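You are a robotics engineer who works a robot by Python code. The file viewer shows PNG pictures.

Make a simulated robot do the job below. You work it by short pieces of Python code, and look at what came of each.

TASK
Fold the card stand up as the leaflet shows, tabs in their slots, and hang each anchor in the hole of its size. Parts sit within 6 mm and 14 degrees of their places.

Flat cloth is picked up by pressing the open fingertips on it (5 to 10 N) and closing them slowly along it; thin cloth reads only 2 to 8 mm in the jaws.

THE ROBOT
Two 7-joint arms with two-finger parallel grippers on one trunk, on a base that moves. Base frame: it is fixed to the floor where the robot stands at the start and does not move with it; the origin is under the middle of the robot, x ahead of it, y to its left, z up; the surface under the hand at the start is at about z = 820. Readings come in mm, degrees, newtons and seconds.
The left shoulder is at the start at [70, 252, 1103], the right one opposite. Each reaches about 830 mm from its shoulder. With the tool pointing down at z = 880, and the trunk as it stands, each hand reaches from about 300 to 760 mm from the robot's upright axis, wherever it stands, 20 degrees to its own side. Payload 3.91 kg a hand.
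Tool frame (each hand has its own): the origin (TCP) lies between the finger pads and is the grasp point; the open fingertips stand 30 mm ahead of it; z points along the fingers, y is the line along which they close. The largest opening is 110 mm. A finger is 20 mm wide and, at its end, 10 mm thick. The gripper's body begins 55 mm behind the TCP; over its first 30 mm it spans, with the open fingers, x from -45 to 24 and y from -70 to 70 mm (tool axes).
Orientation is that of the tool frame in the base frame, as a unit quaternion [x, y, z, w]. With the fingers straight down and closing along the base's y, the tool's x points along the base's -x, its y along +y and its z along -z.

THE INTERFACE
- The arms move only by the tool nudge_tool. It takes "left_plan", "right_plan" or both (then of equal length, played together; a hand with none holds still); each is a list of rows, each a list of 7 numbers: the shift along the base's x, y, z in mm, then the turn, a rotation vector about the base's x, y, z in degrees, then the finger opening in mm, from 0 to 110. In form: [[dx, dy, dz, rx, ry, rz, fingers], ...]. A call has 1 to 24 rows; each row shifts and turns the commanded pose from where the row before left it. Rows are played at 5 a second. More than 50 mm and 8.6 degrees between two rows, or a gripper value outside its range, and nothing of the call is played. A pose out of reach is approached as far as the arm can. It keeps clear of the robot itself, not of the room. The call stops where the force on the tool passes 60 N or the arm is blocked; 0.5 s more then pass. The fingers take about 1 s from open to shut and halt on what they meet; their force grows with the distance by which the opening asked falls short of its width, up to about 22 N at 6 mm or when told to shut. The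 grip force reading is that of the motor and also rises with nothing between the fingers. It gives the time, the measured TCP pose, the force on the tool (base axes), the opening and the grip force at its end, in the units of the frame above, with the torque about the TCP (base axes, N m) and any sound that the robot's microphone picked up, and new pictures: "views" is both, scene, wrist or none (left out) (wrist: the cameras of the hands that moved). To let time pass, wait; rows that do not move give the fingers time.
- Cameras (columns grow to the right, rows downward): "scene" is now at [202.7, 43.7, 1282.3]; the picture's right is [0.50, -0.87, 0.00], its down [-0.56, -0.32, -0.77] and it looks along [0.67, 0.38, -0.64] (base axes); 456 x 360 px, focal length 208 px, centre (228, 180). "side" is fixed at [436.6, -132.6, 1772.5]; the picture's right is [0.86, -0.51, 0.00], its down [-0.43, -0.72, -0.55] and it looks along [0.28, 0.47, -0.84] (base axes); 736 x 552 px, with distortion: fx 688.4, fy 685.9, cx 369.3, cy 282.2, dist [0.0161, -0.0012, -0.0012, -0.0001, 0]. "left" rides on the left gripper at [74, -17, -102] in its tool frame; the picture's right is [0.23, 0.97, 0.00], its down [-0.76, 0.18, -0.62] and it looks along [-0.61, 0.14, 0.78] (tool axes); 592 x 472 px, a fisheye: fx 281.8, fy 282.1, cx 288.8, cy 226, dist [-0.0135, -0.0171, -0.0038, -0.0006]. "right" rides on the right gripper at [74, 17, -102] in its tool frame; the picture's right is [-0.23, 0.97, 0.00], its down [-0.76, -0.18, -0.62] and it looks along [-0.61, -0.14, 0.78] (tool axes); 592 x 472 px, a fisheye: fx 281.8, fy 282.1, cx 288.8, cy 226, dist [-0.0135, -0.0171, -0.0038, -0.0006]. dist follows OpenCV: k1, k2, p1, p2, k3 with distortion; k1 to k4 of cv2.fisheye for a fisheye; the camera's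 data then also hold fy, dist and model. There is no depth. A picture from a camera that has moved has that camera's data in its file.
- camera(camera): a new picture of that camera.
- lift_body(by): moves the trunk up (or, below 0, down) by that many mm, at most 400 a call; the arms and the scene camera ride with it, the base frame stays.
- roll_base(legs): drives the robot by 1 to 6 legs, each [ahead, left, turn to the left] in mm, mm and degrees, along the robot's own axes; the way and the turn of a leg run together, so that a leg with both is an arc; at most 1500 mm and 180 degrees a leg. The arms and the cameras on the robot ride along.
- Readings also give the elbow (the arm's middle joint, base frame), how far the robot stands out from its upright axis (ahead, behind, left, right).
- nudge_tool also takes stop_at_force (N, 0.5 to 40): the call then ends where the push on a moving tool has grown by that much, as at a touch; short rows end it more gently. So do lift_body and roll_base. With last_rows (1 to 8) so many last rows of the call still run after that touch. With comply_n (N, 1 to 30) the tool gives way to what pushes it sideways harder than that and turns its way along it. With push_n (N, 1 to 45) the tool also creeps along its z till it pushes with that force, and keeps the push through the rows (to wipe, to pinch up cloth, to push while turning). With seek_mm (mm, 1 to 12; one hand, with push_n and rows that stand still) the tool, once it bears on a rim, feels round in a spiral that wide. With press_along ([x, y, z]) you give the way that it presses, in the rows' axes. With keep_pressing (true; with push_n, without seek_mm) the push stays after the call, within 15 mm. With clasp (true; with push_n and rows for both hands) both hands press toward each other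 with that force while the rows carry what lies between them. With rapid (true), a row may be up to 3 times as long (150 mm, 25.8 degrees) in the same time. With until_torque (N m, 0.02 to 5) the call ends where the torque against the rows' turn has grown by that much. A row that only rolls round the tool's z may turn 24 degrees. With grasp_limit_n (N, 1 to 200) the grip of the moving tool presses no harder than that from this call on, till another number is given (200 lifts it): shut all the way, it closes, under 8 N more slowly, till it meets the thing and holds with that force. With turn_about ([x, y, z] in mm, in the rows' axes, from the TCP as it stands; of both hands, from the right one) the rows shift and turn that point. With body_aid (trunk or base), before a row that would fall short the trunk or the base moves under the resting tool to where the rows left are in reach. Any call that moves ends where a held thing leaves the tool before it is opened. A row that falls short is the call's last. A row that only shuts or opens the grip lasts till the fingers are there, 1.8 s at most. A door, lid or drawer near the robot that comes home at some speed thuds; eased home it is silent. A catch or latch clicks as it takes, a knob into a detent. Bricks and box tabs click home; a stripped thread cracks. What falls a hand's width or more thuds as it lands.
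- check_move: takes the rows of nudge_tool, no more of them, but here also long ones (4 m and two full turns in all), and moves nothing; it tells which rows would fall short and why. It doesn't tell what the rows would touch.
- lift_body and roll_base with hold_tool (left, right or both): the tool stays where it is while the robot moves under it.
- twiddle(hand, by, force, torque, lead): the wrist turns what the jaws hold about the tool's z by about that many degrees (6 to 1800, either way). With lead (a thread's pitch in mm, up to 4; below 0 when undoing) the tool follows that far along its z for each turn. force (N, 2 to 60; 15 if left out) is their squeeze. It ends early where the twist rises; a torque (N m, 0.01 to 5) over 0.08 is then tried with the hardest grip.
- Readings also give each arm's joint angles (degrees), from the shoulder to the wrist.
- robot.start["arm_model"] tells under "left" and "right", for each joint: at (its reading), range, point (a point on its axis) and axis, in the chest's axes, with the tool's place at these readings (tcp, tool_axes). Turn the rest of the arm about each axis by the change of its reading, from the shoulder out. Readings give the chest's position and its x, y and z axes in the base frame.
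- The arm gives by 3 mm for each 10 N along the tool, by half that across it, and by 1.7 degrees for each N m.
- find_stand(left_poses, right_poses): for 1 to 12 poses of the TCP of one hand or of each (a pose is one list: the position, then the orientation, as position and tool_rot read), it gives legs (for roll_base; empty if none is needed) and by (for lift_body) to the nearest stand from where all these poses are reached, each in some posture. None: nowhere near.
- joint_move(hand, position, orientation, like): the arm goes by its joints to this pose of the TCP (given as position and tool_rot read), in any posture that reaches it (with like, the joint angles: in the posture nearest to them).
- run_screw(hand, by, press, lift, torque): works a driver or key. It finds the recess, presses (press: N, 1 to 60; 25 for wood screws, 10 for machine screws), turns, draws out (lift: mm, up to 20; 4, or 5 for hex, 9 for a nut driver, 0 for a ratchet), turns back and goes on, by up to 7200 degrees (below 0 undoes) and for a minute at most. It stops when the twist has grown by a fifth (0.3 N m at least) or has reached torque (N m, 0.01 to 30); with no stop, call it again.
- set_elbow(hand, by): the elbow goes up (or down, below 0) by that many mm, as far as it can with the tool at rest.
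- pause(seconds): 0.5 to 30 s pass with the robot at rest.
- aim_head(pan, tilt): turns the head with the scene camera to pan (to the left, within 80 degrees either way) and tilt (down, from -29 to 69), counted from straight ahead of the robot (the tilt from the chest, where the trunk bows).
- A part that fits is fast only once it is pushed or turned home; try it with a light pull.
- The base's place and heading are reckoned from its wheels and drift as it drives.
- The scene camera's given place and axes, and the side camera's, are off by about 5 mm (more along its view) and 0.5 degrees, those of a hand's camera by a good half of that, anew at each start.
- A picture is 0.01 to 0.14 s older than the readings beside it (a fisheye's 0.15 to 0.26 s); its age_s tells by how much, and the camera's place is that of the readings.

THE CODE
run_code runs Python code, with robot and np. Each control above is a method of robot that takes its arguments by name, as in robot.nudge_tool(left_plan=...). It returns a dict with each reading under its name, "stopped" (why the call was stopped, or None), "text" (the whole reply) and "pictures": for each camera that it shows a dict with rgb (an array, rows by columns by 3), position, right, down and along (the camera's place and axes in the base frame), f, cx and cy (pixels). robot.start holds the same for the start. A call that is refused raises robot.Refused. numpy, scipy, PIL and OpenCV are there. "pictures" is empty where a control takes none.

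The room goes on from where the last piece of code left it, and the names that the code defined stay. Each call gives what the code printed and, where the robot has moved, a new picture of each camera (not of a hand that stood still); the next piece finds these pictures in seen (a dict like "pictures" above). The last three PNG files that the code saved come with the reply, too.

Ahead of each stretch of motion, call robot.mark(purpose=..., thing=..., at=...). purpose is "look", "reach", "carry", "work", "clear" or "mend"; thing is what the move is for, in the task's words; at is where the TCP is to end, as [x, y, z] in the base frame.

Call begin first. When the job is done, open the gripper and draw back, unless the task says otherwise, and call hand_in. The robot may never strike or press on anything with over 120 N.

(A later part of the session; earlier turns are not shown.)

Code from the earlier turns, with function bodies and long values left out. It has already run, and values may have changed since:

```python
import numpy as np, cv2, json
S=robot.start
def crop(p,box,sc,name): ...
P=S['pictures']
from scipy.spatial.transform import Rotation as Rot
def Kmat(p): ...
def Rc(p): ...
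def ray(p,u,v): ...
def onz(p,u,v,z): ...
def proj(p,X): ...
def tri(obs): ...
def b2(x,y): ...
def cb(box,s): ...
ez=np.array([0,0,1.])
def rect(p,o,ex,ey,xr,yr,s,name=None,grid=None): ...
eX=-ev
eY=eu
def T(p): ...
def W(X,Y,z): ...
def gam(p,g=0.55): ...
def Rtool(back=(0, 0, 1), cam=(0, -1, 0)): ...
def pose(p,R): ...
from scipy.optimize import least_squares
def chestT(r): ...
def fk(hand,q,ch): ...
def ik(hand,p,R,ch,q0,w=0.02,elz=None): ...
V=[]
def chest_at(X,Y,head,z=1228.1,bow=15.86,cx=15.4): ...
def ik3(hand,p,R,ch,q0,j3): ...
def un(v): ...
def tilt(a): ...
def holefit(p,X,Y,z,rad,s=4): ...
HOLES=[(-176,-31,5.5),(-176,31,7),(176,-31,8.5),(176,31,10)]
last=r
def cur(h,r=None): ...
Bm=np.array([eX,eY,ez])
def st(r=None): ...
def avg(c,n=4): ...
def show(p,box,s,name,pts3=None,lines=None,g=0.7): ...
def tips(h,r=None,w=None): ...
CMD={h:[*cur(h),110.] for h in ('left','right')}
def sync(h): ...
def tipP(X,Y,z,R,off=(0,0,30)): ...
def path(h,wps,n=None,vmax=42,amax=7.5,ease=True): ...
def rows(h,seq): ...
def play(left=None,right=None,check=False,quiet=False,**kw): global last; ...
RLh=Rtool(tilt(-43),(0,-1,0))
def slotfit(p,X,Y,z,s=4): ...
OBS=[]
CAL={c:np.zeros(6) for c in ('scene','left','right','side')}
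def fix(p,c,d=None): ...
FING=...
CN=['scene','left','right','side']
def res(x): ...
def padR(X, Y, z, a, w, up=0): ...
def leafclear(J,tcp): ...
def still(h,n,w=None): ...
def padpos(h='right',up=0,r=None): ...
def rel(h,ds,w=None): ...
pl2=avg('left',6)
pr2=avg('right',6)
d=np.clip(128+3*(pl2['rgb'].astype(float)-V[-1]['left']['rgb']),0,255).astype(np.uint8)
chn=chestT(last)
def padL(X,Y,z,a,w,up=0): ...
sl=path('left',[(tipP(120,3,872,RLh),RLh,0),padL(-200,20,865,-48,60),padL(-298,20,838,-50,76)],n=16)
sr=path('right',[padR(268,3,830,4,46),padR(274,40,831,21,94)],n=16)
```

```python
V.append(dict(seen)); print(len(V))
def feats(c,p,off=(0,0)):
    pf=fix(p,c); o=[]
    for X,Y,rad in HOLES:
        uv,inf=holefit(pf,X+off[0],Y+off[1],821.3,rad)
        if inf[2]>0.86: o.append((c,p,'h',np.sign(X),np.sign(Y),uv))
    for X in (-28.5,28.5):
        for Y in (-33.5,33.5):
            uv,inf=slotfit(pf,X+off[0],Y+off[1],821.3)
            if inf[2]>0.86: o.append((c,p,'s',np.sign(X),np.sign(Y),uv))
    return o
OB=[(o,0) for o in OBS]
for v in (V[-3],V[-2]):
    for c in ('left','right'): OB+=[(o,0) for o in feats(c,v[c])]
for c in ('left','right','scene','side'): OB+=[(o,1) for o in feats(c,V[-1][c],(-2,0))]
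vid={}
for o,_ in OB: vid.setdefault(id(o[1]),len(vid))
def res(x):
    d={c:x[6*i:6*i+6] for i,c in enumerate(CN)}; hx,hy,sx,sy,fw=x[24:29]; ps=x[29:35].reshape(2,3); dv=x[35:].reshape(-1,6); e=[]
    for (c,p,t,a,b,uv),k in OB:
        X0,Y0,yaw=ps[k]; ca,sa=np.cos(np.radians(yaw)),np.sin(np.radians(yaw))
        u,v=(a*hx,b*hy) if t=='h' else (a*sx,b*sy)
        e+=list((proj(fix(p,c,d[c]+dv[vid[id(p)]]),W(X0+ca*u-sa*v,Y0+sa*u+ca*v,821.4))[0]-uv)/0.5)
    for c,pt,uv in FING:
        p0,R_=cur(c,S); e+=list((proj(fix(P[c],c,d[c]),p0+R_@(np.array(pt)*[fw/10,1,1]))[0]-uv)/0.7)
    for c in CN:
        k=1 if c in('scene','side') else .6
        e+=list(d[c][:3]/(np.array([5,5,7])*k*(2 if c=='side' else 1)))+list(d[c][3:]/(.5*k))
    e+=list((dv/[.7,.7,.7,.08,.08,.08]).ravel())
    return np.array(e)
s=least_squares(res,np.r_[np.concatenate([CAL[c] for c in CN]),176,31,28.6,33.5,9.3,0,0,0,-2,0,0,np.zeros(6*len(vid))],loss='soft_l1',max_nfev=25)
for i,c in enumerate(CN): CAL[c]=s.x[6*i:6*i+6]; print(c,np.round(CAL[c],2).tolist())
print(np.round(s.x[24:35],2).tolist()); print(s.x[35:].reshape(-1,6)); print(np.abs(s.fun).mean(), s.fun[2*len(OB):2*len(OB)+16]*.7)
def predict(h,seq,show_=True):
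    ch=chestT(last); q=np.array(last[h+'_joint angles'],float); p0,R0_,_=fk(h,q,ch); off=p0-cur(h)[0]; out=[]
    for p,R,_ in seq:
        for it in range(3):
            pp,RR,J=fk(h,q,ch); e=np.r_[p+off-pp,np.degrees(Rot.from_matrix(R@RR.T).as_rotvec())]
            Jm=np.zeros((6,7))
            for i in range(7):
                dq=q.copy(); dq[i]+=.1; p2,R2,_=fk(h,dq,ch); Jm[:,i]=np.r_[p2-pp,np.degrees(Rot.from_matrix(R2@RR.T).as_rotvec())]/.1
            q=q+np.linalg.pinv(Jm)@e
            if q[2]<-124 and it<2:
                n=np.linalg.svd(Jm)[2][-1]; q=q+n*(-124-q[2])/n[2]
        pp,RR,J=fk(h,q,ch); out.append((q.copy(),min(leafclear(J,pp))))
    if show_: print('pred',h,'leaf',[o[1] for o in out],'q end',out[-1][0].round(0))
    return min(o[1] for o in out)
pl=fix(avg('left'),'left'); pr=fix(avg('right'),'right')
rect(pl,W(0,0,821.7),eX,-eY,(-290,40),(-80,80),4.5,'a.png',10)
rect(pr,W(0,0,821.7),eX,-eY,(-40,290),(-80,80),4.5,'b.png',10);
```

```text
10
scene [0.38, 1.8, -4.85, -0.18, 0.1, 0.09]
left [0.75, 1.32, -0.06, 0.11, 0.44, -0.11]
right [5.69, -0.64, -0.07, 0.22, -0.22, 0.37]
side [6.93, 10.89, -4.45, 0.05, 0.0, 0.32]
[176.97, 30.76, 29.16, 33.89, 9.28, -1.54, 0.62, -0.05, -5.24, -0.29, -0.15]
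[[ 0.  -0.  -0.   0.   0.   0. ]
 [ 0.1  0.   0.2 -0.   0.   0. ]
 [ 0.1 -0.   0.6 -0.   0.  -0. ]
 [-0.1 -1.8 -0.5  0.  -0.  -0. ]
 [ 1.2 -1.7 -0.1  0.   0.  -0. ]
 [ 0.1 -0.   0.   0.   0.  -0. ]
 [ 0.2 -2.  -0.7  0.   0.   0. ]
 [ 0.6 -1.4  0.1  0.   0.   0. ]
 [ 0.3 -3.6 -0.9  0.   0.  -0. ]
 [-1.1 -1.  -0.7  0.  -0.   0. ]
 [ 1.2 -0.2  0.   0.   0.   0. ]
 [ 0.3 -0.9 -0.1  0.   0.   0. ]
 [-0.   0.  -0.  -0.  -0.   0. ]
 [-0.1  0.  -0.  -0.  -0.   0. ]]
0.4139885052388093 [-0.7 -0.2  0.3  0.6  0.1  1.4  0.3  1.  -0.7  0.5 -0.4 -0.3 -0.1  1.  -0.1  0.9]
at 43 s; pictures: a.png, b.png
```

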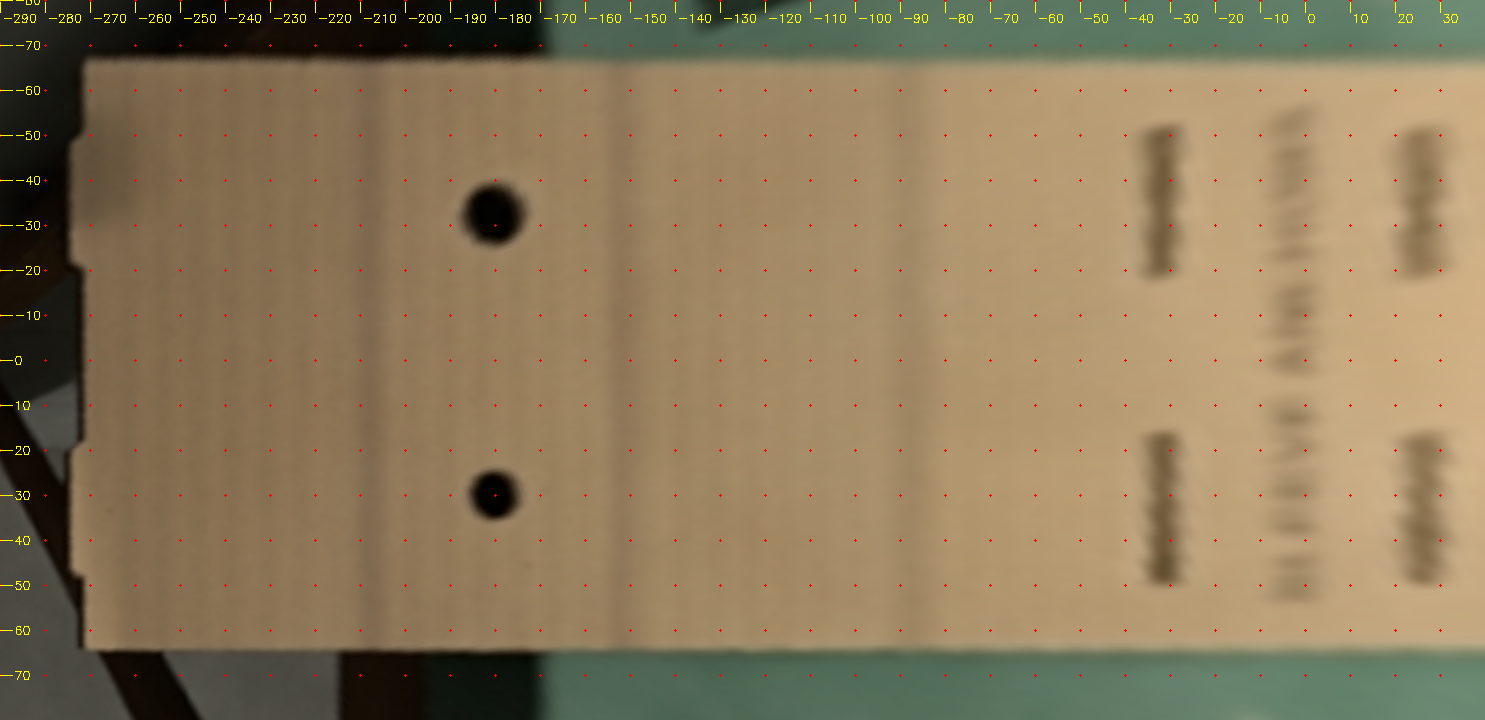

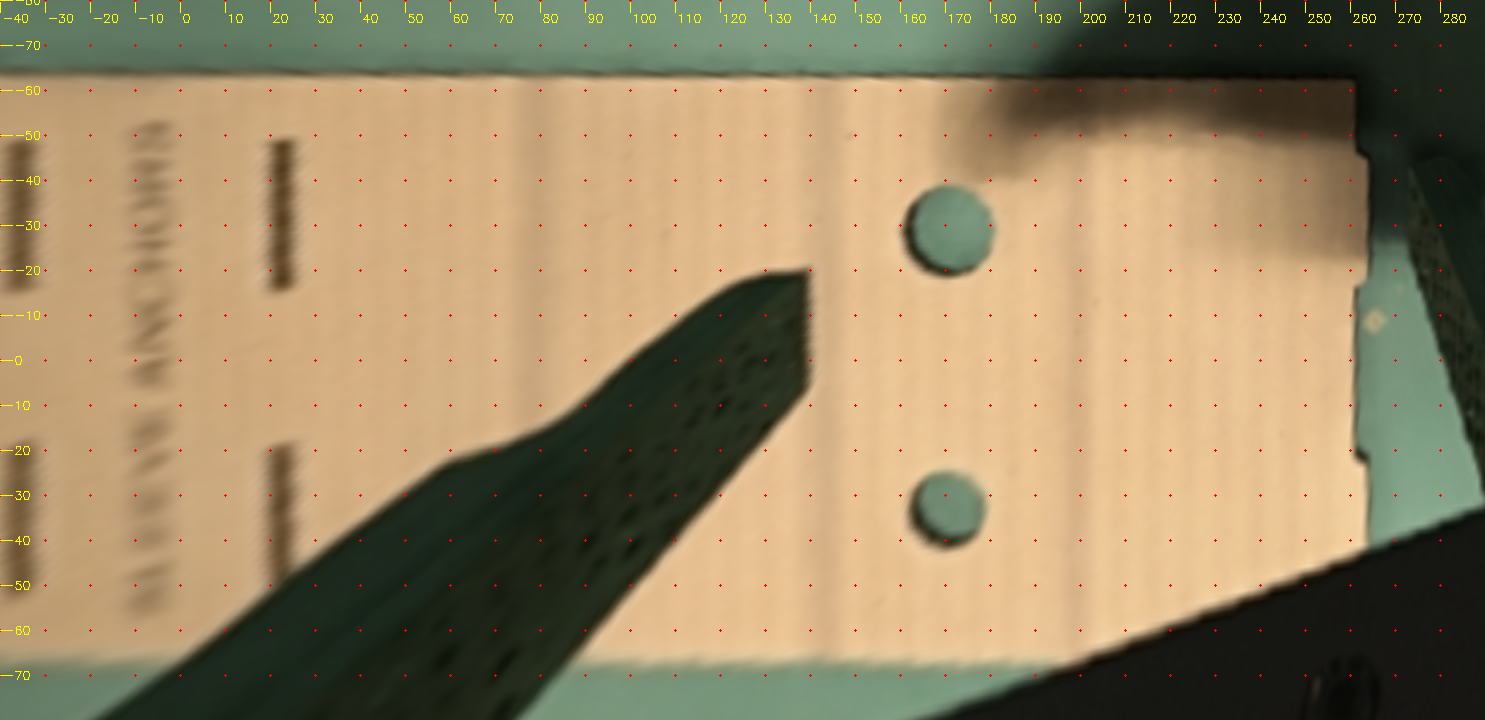

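```python
ZC=821.0
def arcL(c,th,a,w,Y=33,rad=65.5,up=54):
    return padL(c-rad*np.cos(np.radians(th)),Y,ZC+rad*np.sin(np.radians(th)),a,w,up)
c3L=-208.5
s1=path('left',[padL(-285,30,815,-50,76,up=10),padL(-278,33,818,-50,76,up=54)],n=6)
s2=[arcL(c3L,th,-50,w) for th,w in zip((2,7,13,19,25,31,36,39,40,40),(76,70,60,50,40,30,20,10,0,0))]
if play(left=s1+s2,check=True):
    robot.mark(purpose="work",thing="left end flap (step 2)",at=list(map(float,arcL(c3L,90,0,0)[0])))
    play(left=s1+s2)
    show(fix(seen['left'],'left') if False else fix(avg('left'),'left'),(100,0,450,280),3.5,'a.png')
```

```text
check: every row is in reach
t 46.4 stopped None
L tcp [-239.9   32.9  840.8] tip [-216.9   32.8  821.6] back [-0.768  0.004  0.641] F [ 0.9 -0.1  2.6] M [-0.   -0.25 -0.01] w 4.4 4.1 q [ 76.  37. -79.  46. 132. -70. -13.]
R tcp [241.4  38.7 873.8] tip [230.5  38.6 845.8] back [0.362 0.003 0.932] F [-0.5 -0.4  0.3] M [-0.   -0.01  0.  ] w 93.1 0.1 q [  99.   34. -111.   69.  -64.   54.   24.]
R elbow [ 447.2 -204.6 1179.3] leaf [24, 21, 168] chest [73.8, 389.6, 1228.3]
  * left joints allow a turn about the tool's z of [160.0, -190.0]
at 46 s; pictures: scene, left, side, a.png
```

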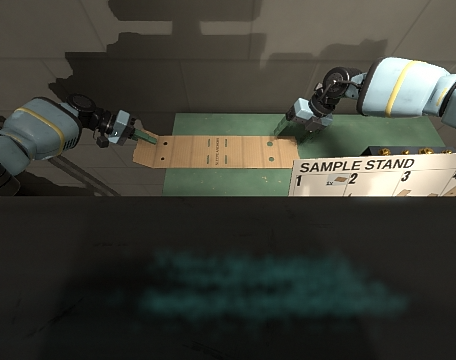

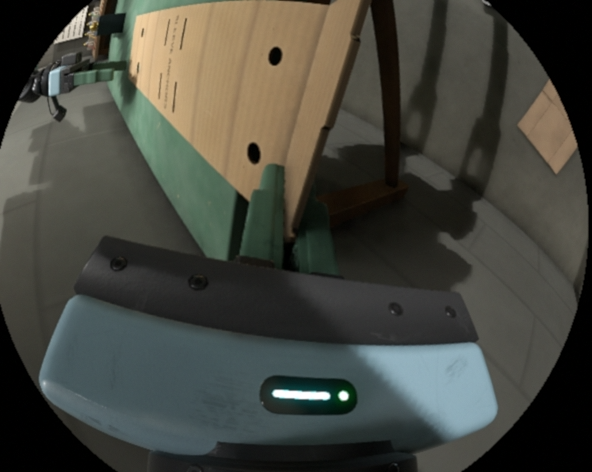

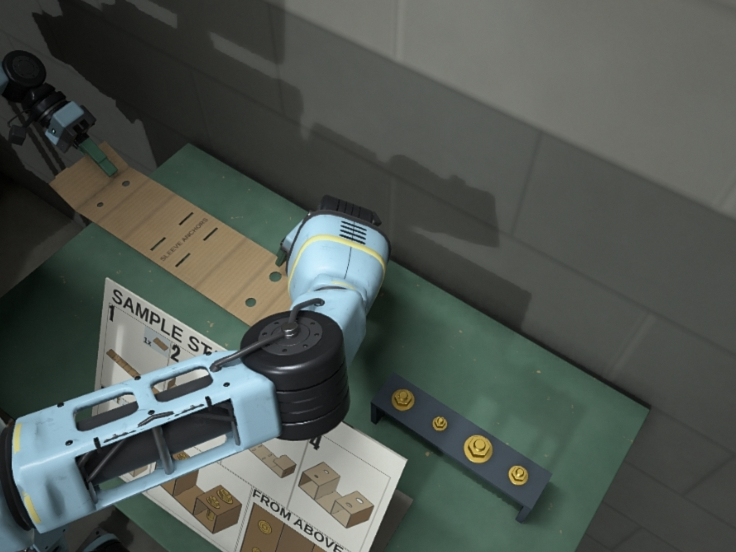

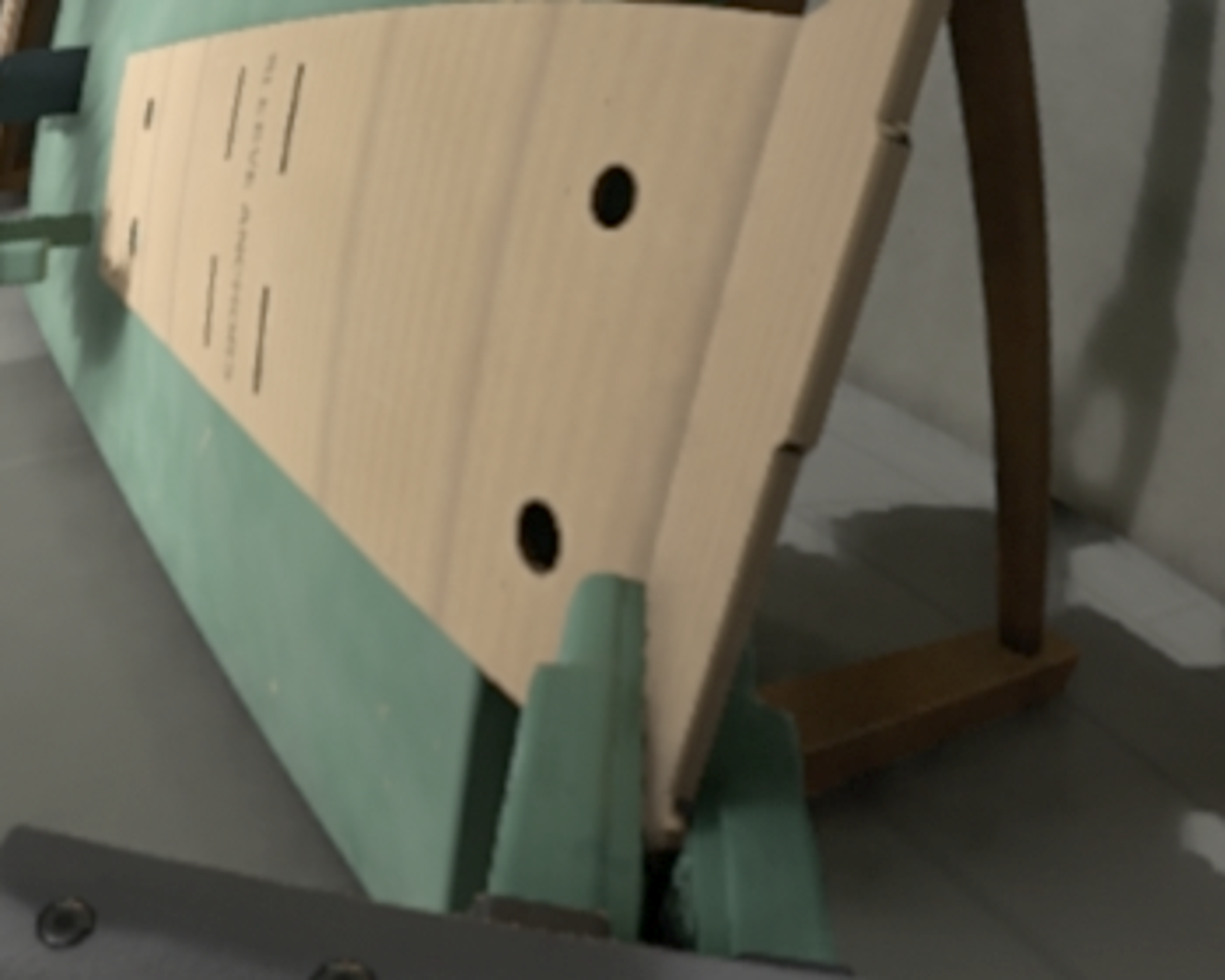

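```python
CMD['left'][0]=CMD['left'][0]+np.array([-0.3,0.2,-6.8])@Bm
CMD['right'][0]=CMD['right'][0]+np.array([-0.2,-1.1,-1.7])@Bm
ths=[42,47,54,61,68,75,82,89,96,103,109,113,115,115]
sq=[arcL(c3L,th,th-90,0) for th in ths]
if play(left=sq,check=True):
    play(left=sq)
    pl=fix(avg('left'),'left')
    show(pl,(100,0,450,280),3.5,'a.png')
    show(fix(avg('scene'),'scene'),(100,70,330,200),5.5,'b.png')
```

```text
check: every row is in reach
t 49.9 stopped None
L tcp [-188.7   30.9  858. ] tip [-201.5   30.7  830.9] back [0.428 0.007 0.904] F [ 0.1 -0.   1.6] M [-0.01 -0.07  0.02] w 2.6 22.2 q [ 100.   16. -117.   64.   81.  -81.   53.]
R tcp [241.2  39.  874. ] tip [230.3  38.9 846. ] back [0.362 0.003 0.932] F [-0.1 -0.8  0.2] M [-0.04 -0.02  0.02] w 93.1 0.0 q [ 100.   34. -111.   69.  -64.   54.   24.]
R elbow [ 447.  -204.3 1179.9] leaf [25, 22, 169] chest [73.9, 389.9, 1228.3]
  * left joints allow a turn about the tool's z of [220.0, -120.0]
at 50 s; pictures: scene, left, side, a.png, b.png
```

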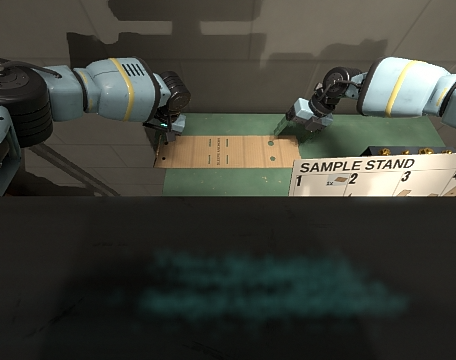

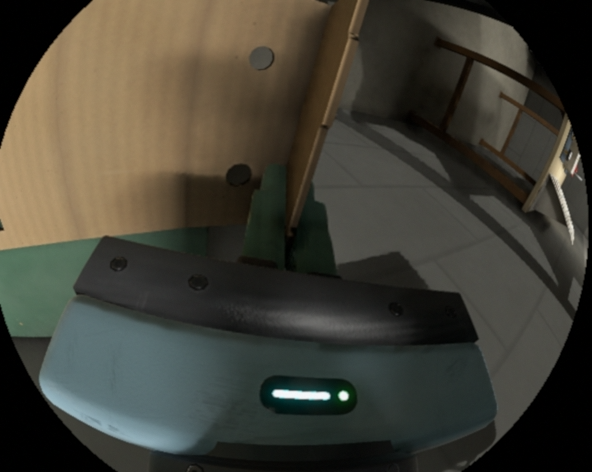

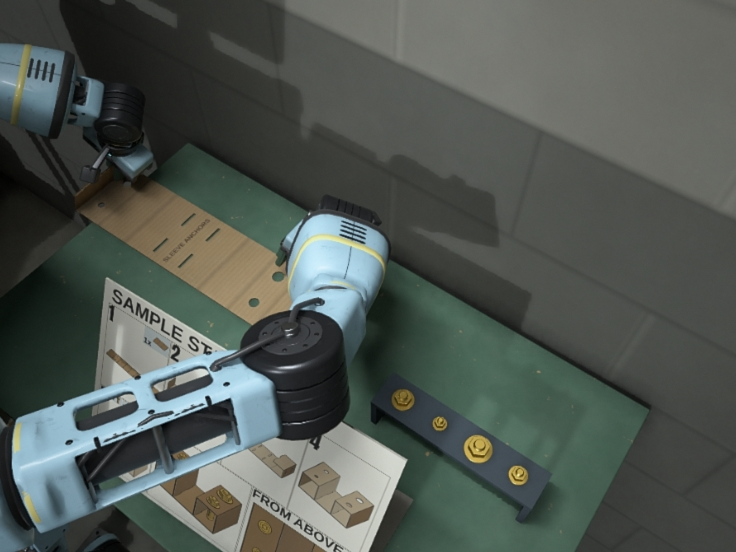

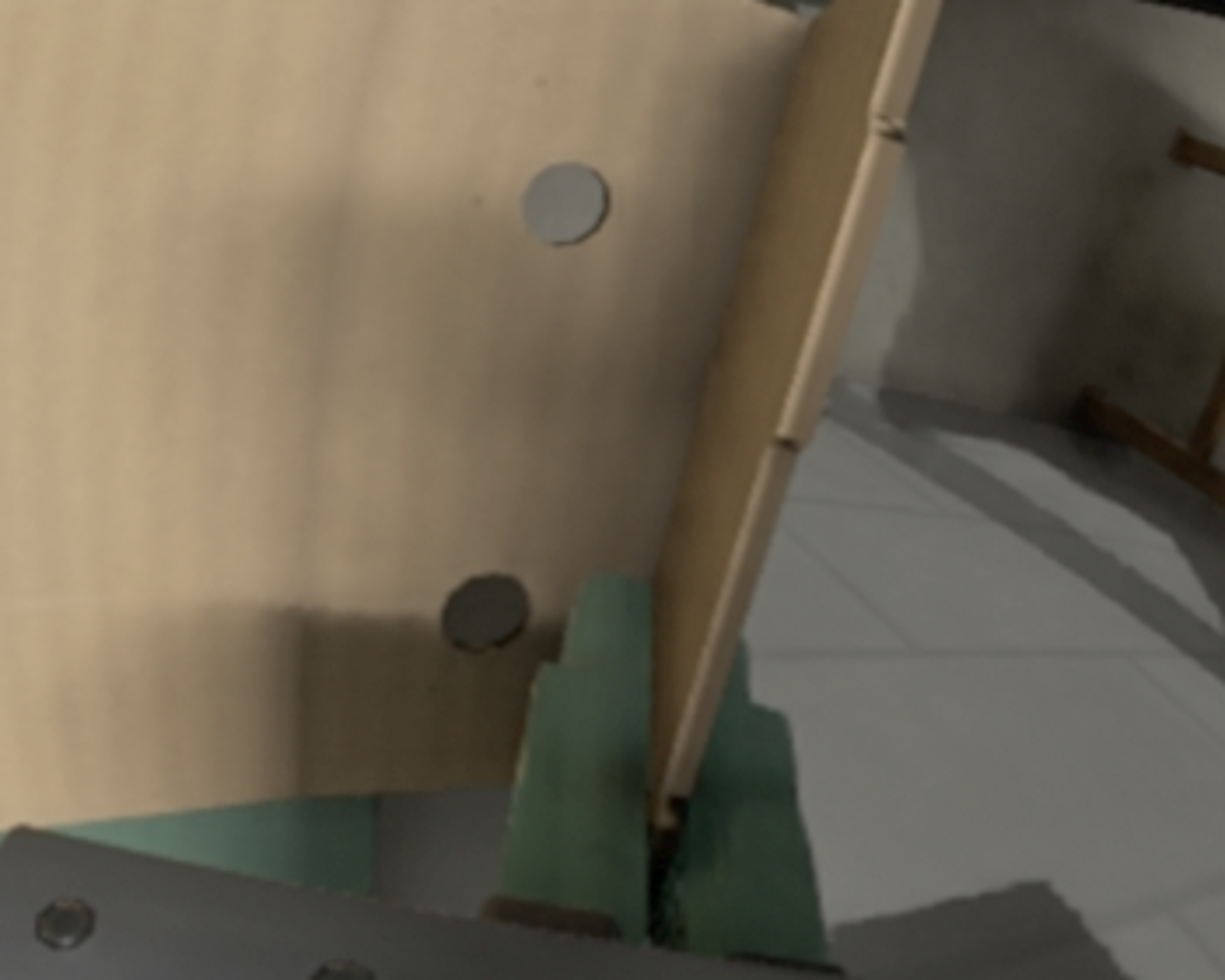

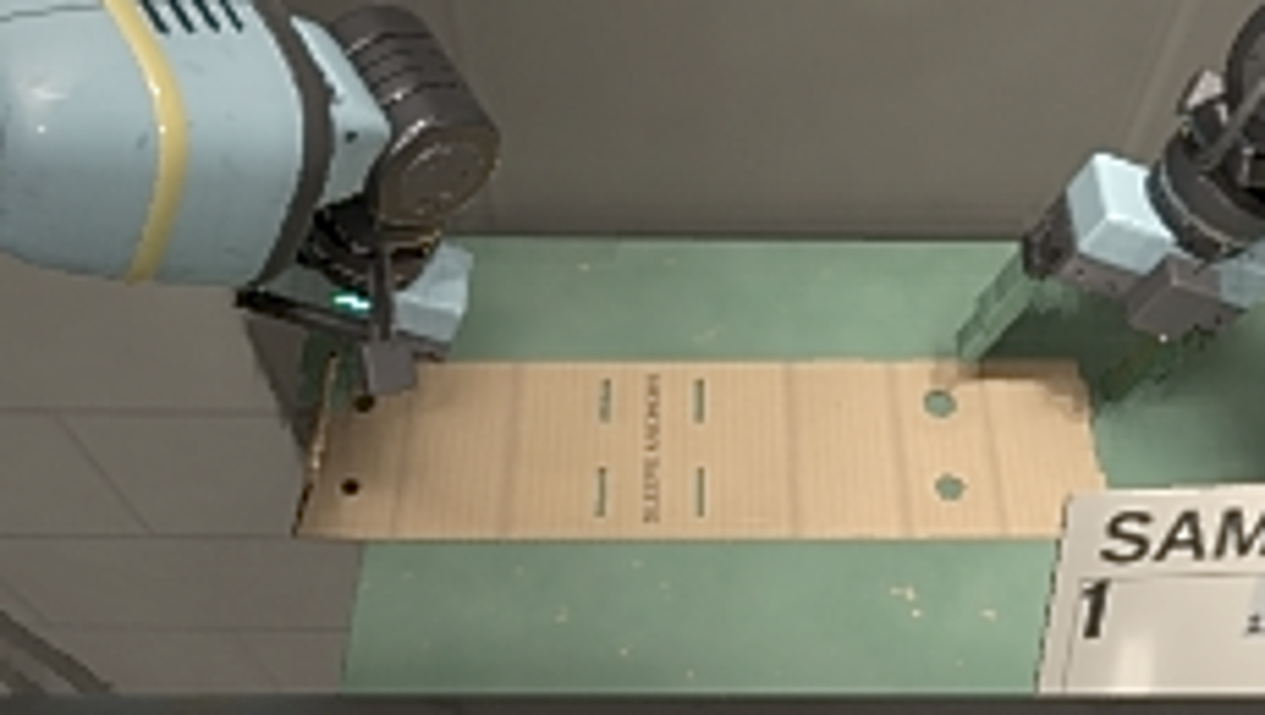

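```python
def rollX(wp,rho,Y0=-66,z0=820):
    Rx=Rot.from_rotvec(eX*np.radians(rho)).as_matrix(); o=W(0,Y0,z0)
    return [o+Rx@(wp[0]-o),Rx@wp[1],wp[2]]
ts=[.06,.2,.38,.56,.74,.9,1]
sq=[rollX(arcL(c3L,115-13*t,25-13*t,0),14*t) for t in ts]
if play(left=sq,check=True):
    robot.mark(purpose="work",thing="card, tipped to raise the right flap",at=list(map(float,sq[-1][0])))
    play(left=sq)
    pr=fix(avg('right'),'right')
    show(pr,(50,30,500,330),3,'a.png')
    show(fix(avg('scene'),'scene'),(100,70,330,200),5.5,'b.png')
    eYr=np.cos(np.radians(14))*eY+np.sin(np.radians(14))*ez
    rect(pr,W(0,-66,822.7)+66*eYr,eX,-eYr,(-40,290),(-80,80),4.5,'c.png',10)
```

```text
check: every row is in reach
t 51.6 stopped None
L tcp [-198.5   19.1  883.4] tip [-205.1   26.   854.9] back [ 0.217 -0.231  0.949] F [-0.9 -0.3  0.6] M [-0.05 -0.04  0.04] w 2.6 22.1 q [ 105.   31. -117.   88.   70.  -67.   67.]
R tcp [241.   38.8 874.2] tip [230.1  38.7 846.2] back [0.362 0.003 0.932] F [0.1 0.4 0.5] M [-0.02 -0.04  0.01] w 93.1 0.1 q [ 100.   34. -111.   69.  -64.   54.   24.]
R elbow [ 447.3 -204.7 1179.8] leaf [25, 22, 168] chest [73.7, 390.1, 1228.2]
  * left joints allow a turn about the tool's z of [240.0, -110.0]
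at 52 s; pictures: scene, left, side, a.png, b.png, c.png
```

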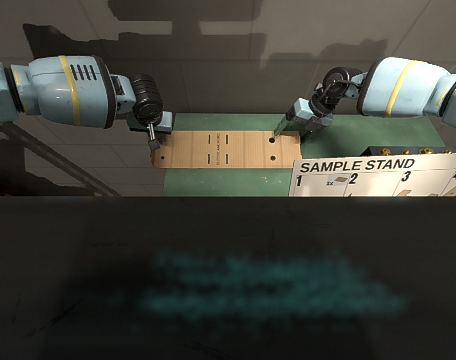

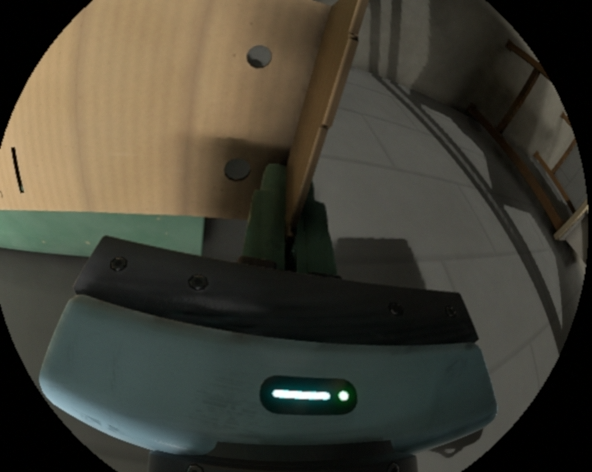

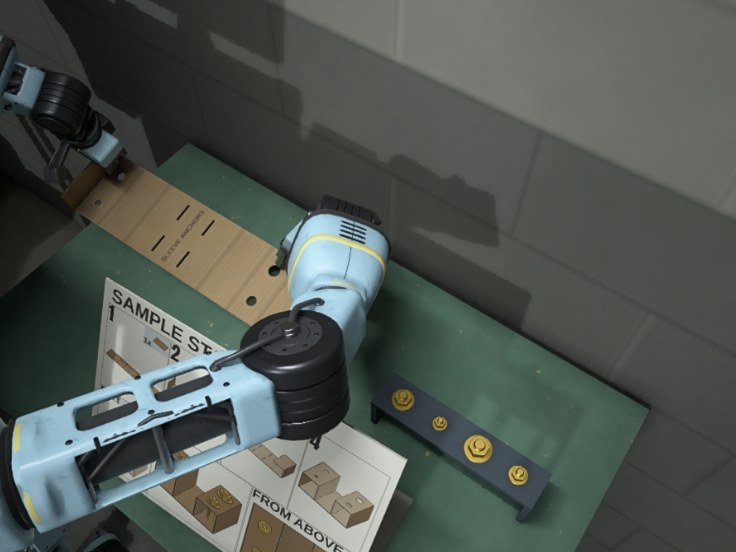

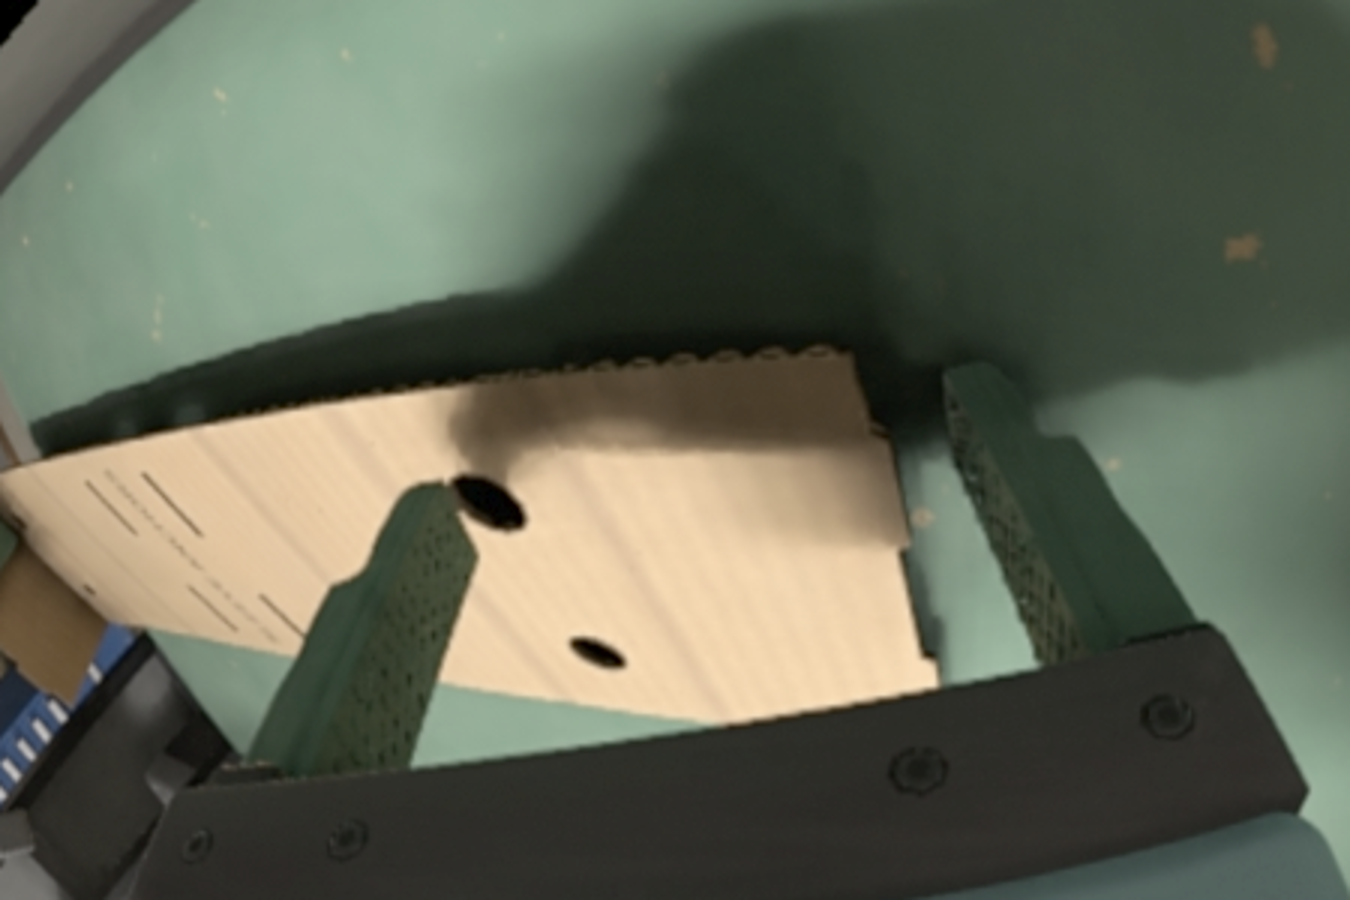

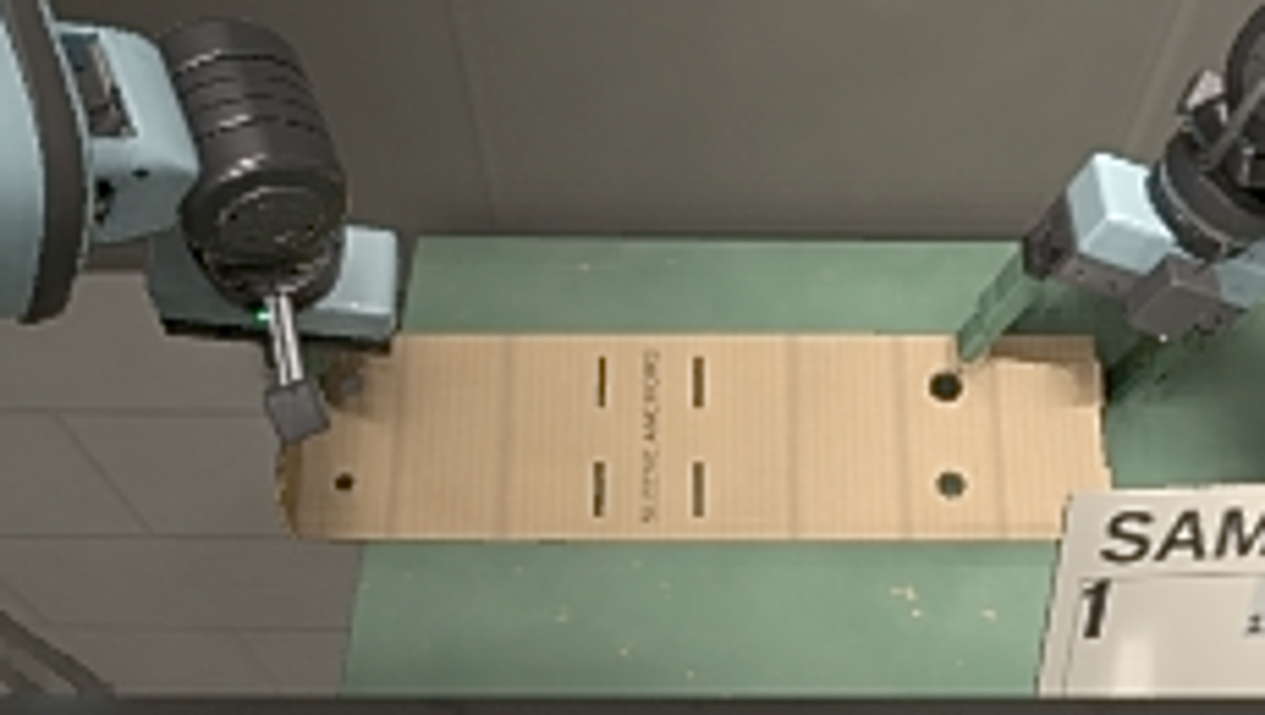

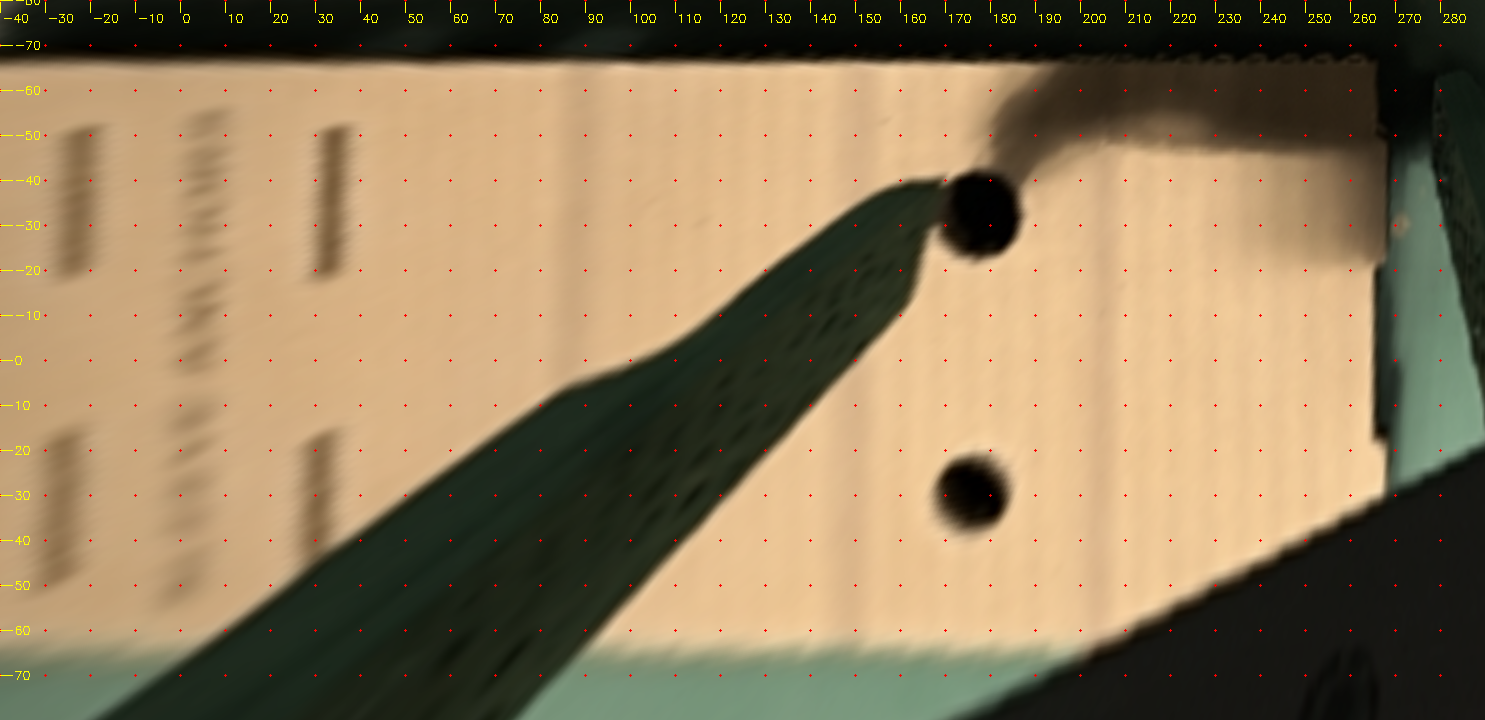

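```python
ZC=821.4; c3R=203.5
ts=[1,1,1,.93,.78,.6,.42,.24,.08,0,0,0,0]
hs=[None,None,0,2,7,13,19,25,31,37,43,48,50]
sl=[rollX(arcL(c3L,102,12,0),14*t) for t in ts]
sr=path('right',[padR(267.5,35,845,21,93,up=20)],n=3)
for t,h in zip(ts[3:],hs[3:]):
    sr.append(padR(c3R+np.sqrt(65**2-h**2)-1.5,35,ZC+h+24*t,21,93,up=20))
if predict('right',sr)>8 and play(left=sl,right=sr,check=True):
    robot.mark(purpose="work",thing="right end flap (step 2)",at=list(map(float,sr[-1][0])))
    play(left=sl,right=sr); print(padpos(up=20))
    pr=fix(avg('right'),'right')
    show(pr,(50,0,500,300),3,'a.png')
    show(fix(avg('scene'),'scene'),(100,70,330,200),5.5,'b.png')
```

```text
pred right leaf [22, 22, 21, 22, 23, 24, 25, 26, 27, 30, 33, 36, 37] q end [ 103.   32. -112.   73.  -66.   54.   31.]
check: every row is in reach
t 54.6 stopped None
L tcp [-202.2   31.7  860. ] tip [-209.    31.6  830.8] back [0.226 0.004 0.974] F [-6.7 -0.8  1.7] M [ 0.04  0.21 -0.06] w 2.6 22.0 q [ 100.   24. -113.   69.   85.  -74.   48.]
R tcp [207.8  35.8 898.3] tip [197.2  35.8 870.2] back [0.354 0.    0.935] F [ 7.3 -0.3  2.3] M [-0.03 -0.32  0.  ] w 94.5 3.0 q [ 102.   32. -112.   73.  -66.   54.   31.]
R elbow [ 436.8 -197.4 1194.5] leaf [38, 36, 164] chest [73.6, 389.7, 1228.2]
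  * left joints allow a turn about the tool's z of [220.0, -120.0]
  * right joints allow a turn about the tool's z of [160.0, -200.0]
[248.5  35.7 872.2]
at 55 s; pictures: scene, right, left, side, a.png, b.png
```

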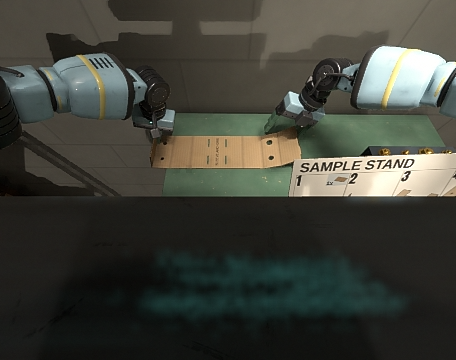

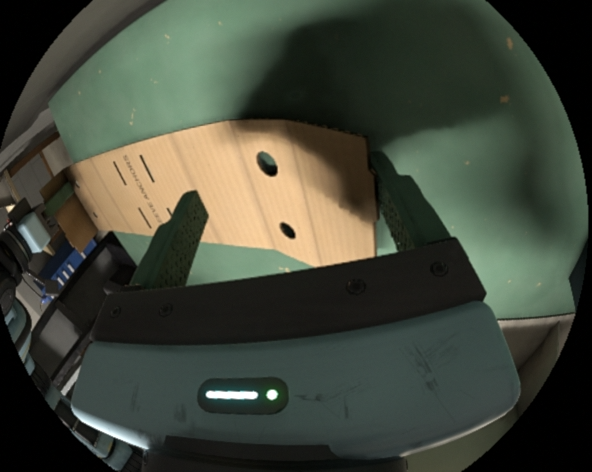

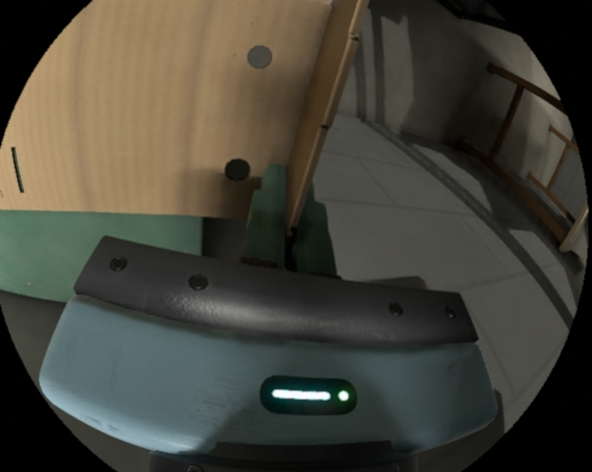

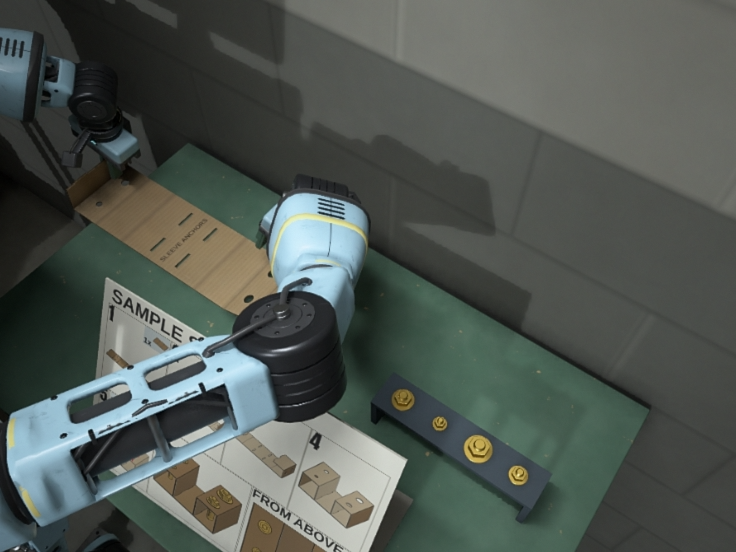

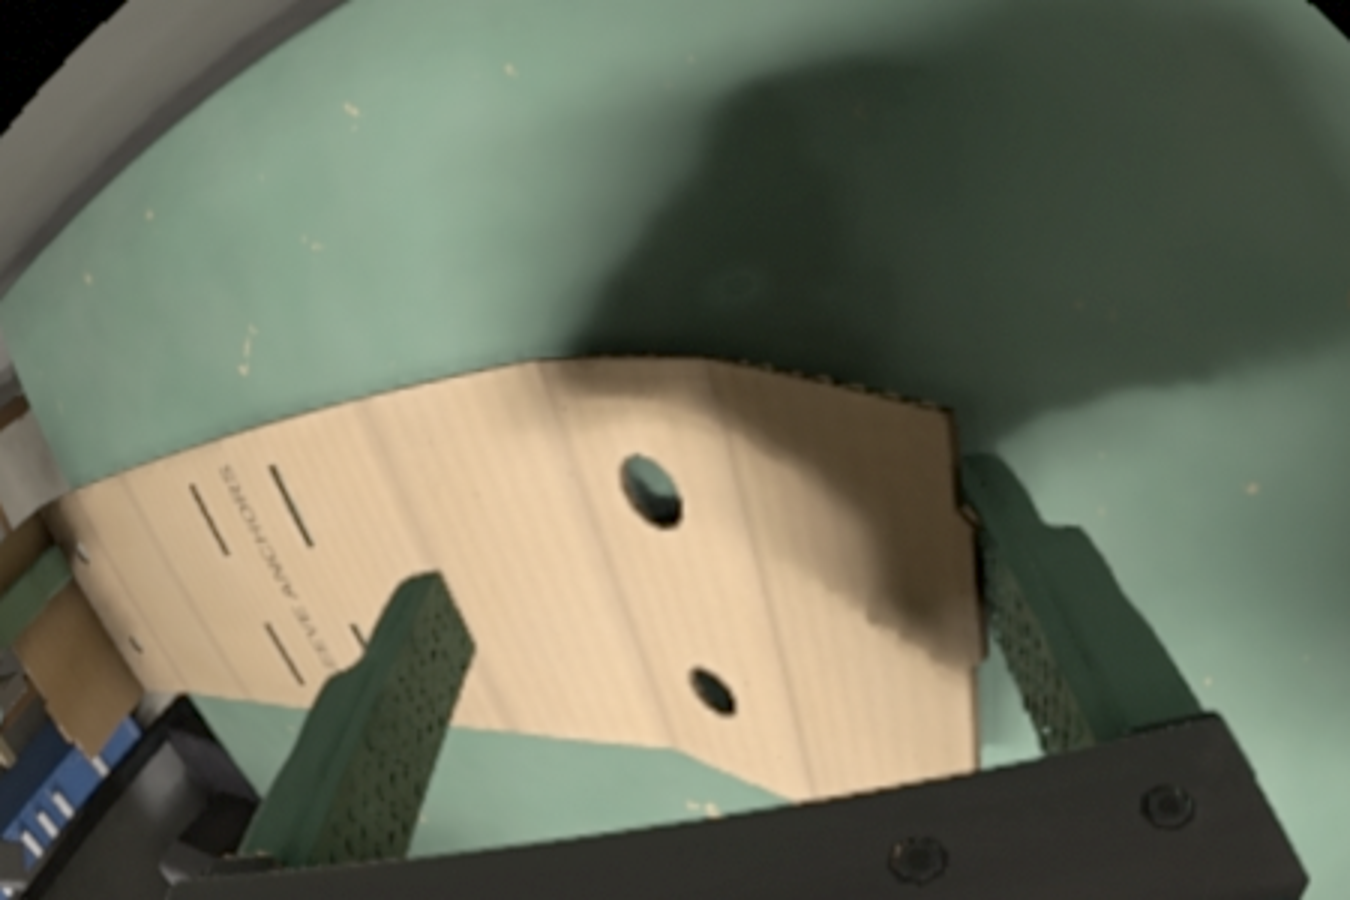

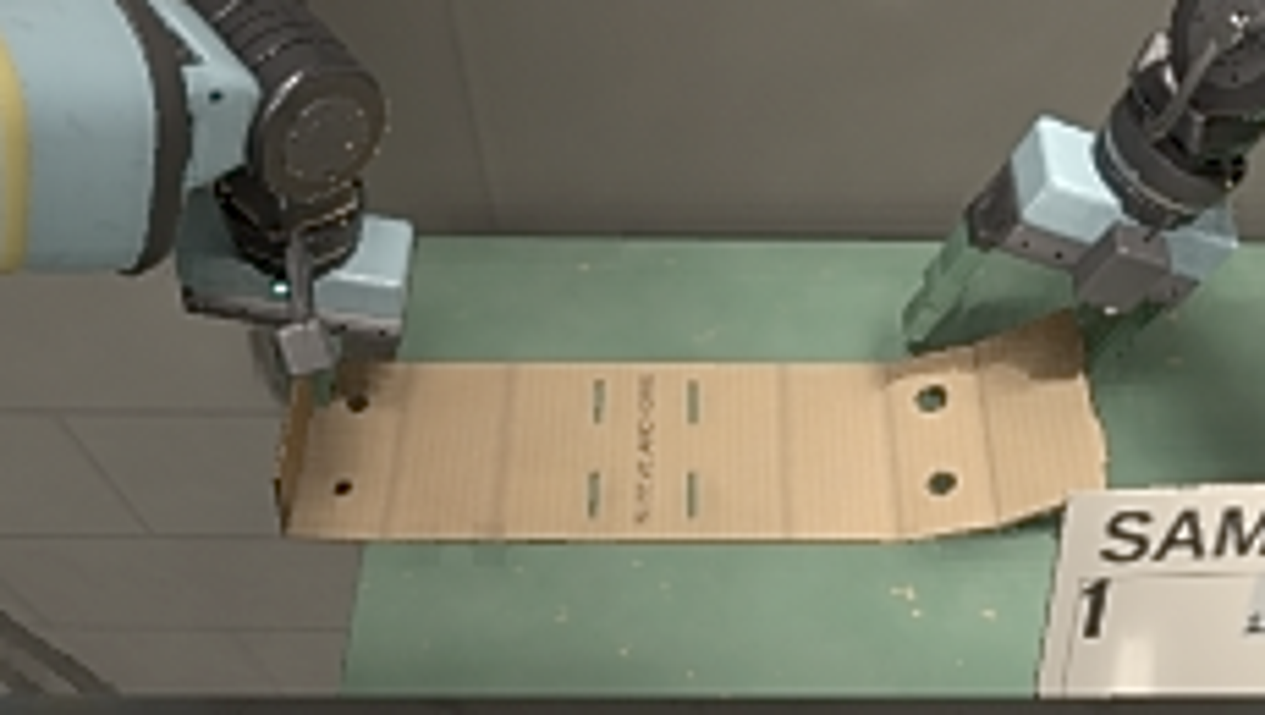

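```python
def onY(p,u,v,Y):
    d=ray(p,u,v); o=np.array(p['position'],float); t=(Y-T(o)[1])/(d@eY); return T(o+d*t)[[0,2]]
def prof(p,uvs,Y,f=lambda x,y:(x,y)):
    Q=np.array([onY(p,*f(*uv),Y) for uv in uvs]); d=np.diff(Q,axis=0)
    print('pts',Q.round(1).tolist(),'len',np.hypot(*d.T).round(1),'ang',np.degrees(np.arctan2(d[:,1],d[:,0])).round(1)); return Q
prof(pr,[(358,403),(535,362),(705,360),(947,413)],65,cb((50,0),3))
chn=chestT(last); qR=np.array(last['right_joint angles'])
for Y in (35,10,-15,-40):
    for X,z,a,w in ((180,860,-30,0),(200,830,0,90),(140,860,0,90),(87,826,0,60),(75,823,20,0)):
        pp,RR,_=padR(X,Y,z,a,w); o=[]
        for j3 in (-115,-124):
            q,e,Jk=ik3('right',pp,RR,chn,qR,j3); o.append(min(leafclear(Jk,pp)))
        print((X,Y,z,a),o,end=' | ')
    print()
```

```text
pts [[90.3, 833.5], [150.3, 832.6], [199.9, 850.2], [247.7, 882.4]] len [60.  52.6 57.6] ang [-0.9 19.6 34. ]
(180, 35, 860, -30) [20, 37] | (200, 35, 830, 0) [26, 47] | (140, 35, 860, 0) [43, 61] | (87, 35, 826, 0) [15, 31] | (75, 35, 823, 20) [12, 32] | 
(180, 10, 860, -30) [26, 46] | (200, 10, 830, 0) [29, 53] | (140, 10, 860, 0) [48, 69] | (87, 10, 826, 0) [21, 41] | (75, 10, 823, 20) [15, 39] | 
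(180, -15, 860, -30) [30, 53] | (200, -15, 830, 0) [31, 52] | (140, -15, 860, 0) [51, 68] | (87, -15, 826, 0) [26, 48] | (75, -15, 823, 20) [17, 42] | 
(180, -40, 860, -30) [32, 47] | (200, -40, 830, 0) [30, 38] | (140, -40, 860, 0) [48, 56] | (87, -40, 826, 0) [28, 47] | (75, -40, 823, 20) [17, 34] |
at 55 s; pictures: none, as the robot has not moved
```

```python
ths=[53,57,61,65,69,73,76,79,80,80,80,80]
ws=[93,93,93,85,72,58,44,30,16,4,0,0]
sr=[padR(202+65.5*np.cos(np.radians(th))+1,35,ZC+65.5*np.sin(np.radians(th)),np.interp(th,[50,80],[21,10]),w,up=20) for th,w in zip(ths,ws)]
if predict('right',sr)>8 and play(right=sr,check=True):
    play(right=sr); print(padpos(up=20))
    pr=fix(avg('right'),'right'); ps=fix(avg('scene'),'scene')
    show(pr,(50,0,500,300),3,'a.png')
    show(ps,(100,70,330,200),5.5,'b.png')
```

```text
pred right leaf [39, 42, 45, 48, 50, 52, 53, 55, 55, 54, 54, 54] q end [ 106.   28. -118.   73.  -72.   57.   39.]
check: every row is in reach
t 57.1 stopped None
L tcp [-198.4   31.5  861. ] tip [-204.7   31.4  831.7] back [0.212 0.003 0.977] F [ 2.  -0.1  0.8] M [-0.01 -0.14 -0.03] w 2.6 21.7 q [ 100.   24. -113.   70.   85.  -73.   48.]
R tcp [215.4  37.  897.4] tip [209.8  37.  867.9] back [ 0.189 -0.001  0.982] F [-2.4  0.3  0.8] M [-0.03  0.23  0.04] w 2.5 22.2 q [ 106.   29. -117.   74.  -72.   57.   39.]
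R elbow [ 420.8 -188.3 1211.6] leaf [55, 53, 164] chest [73.9, 390.0, 1228.2]
  * right joints allow a turn about the tool's z of [140.0, -210.0]
[214.8  37.  887.3]
at 57 s; pictures: scene, right, left, side, a.png, b.png
```

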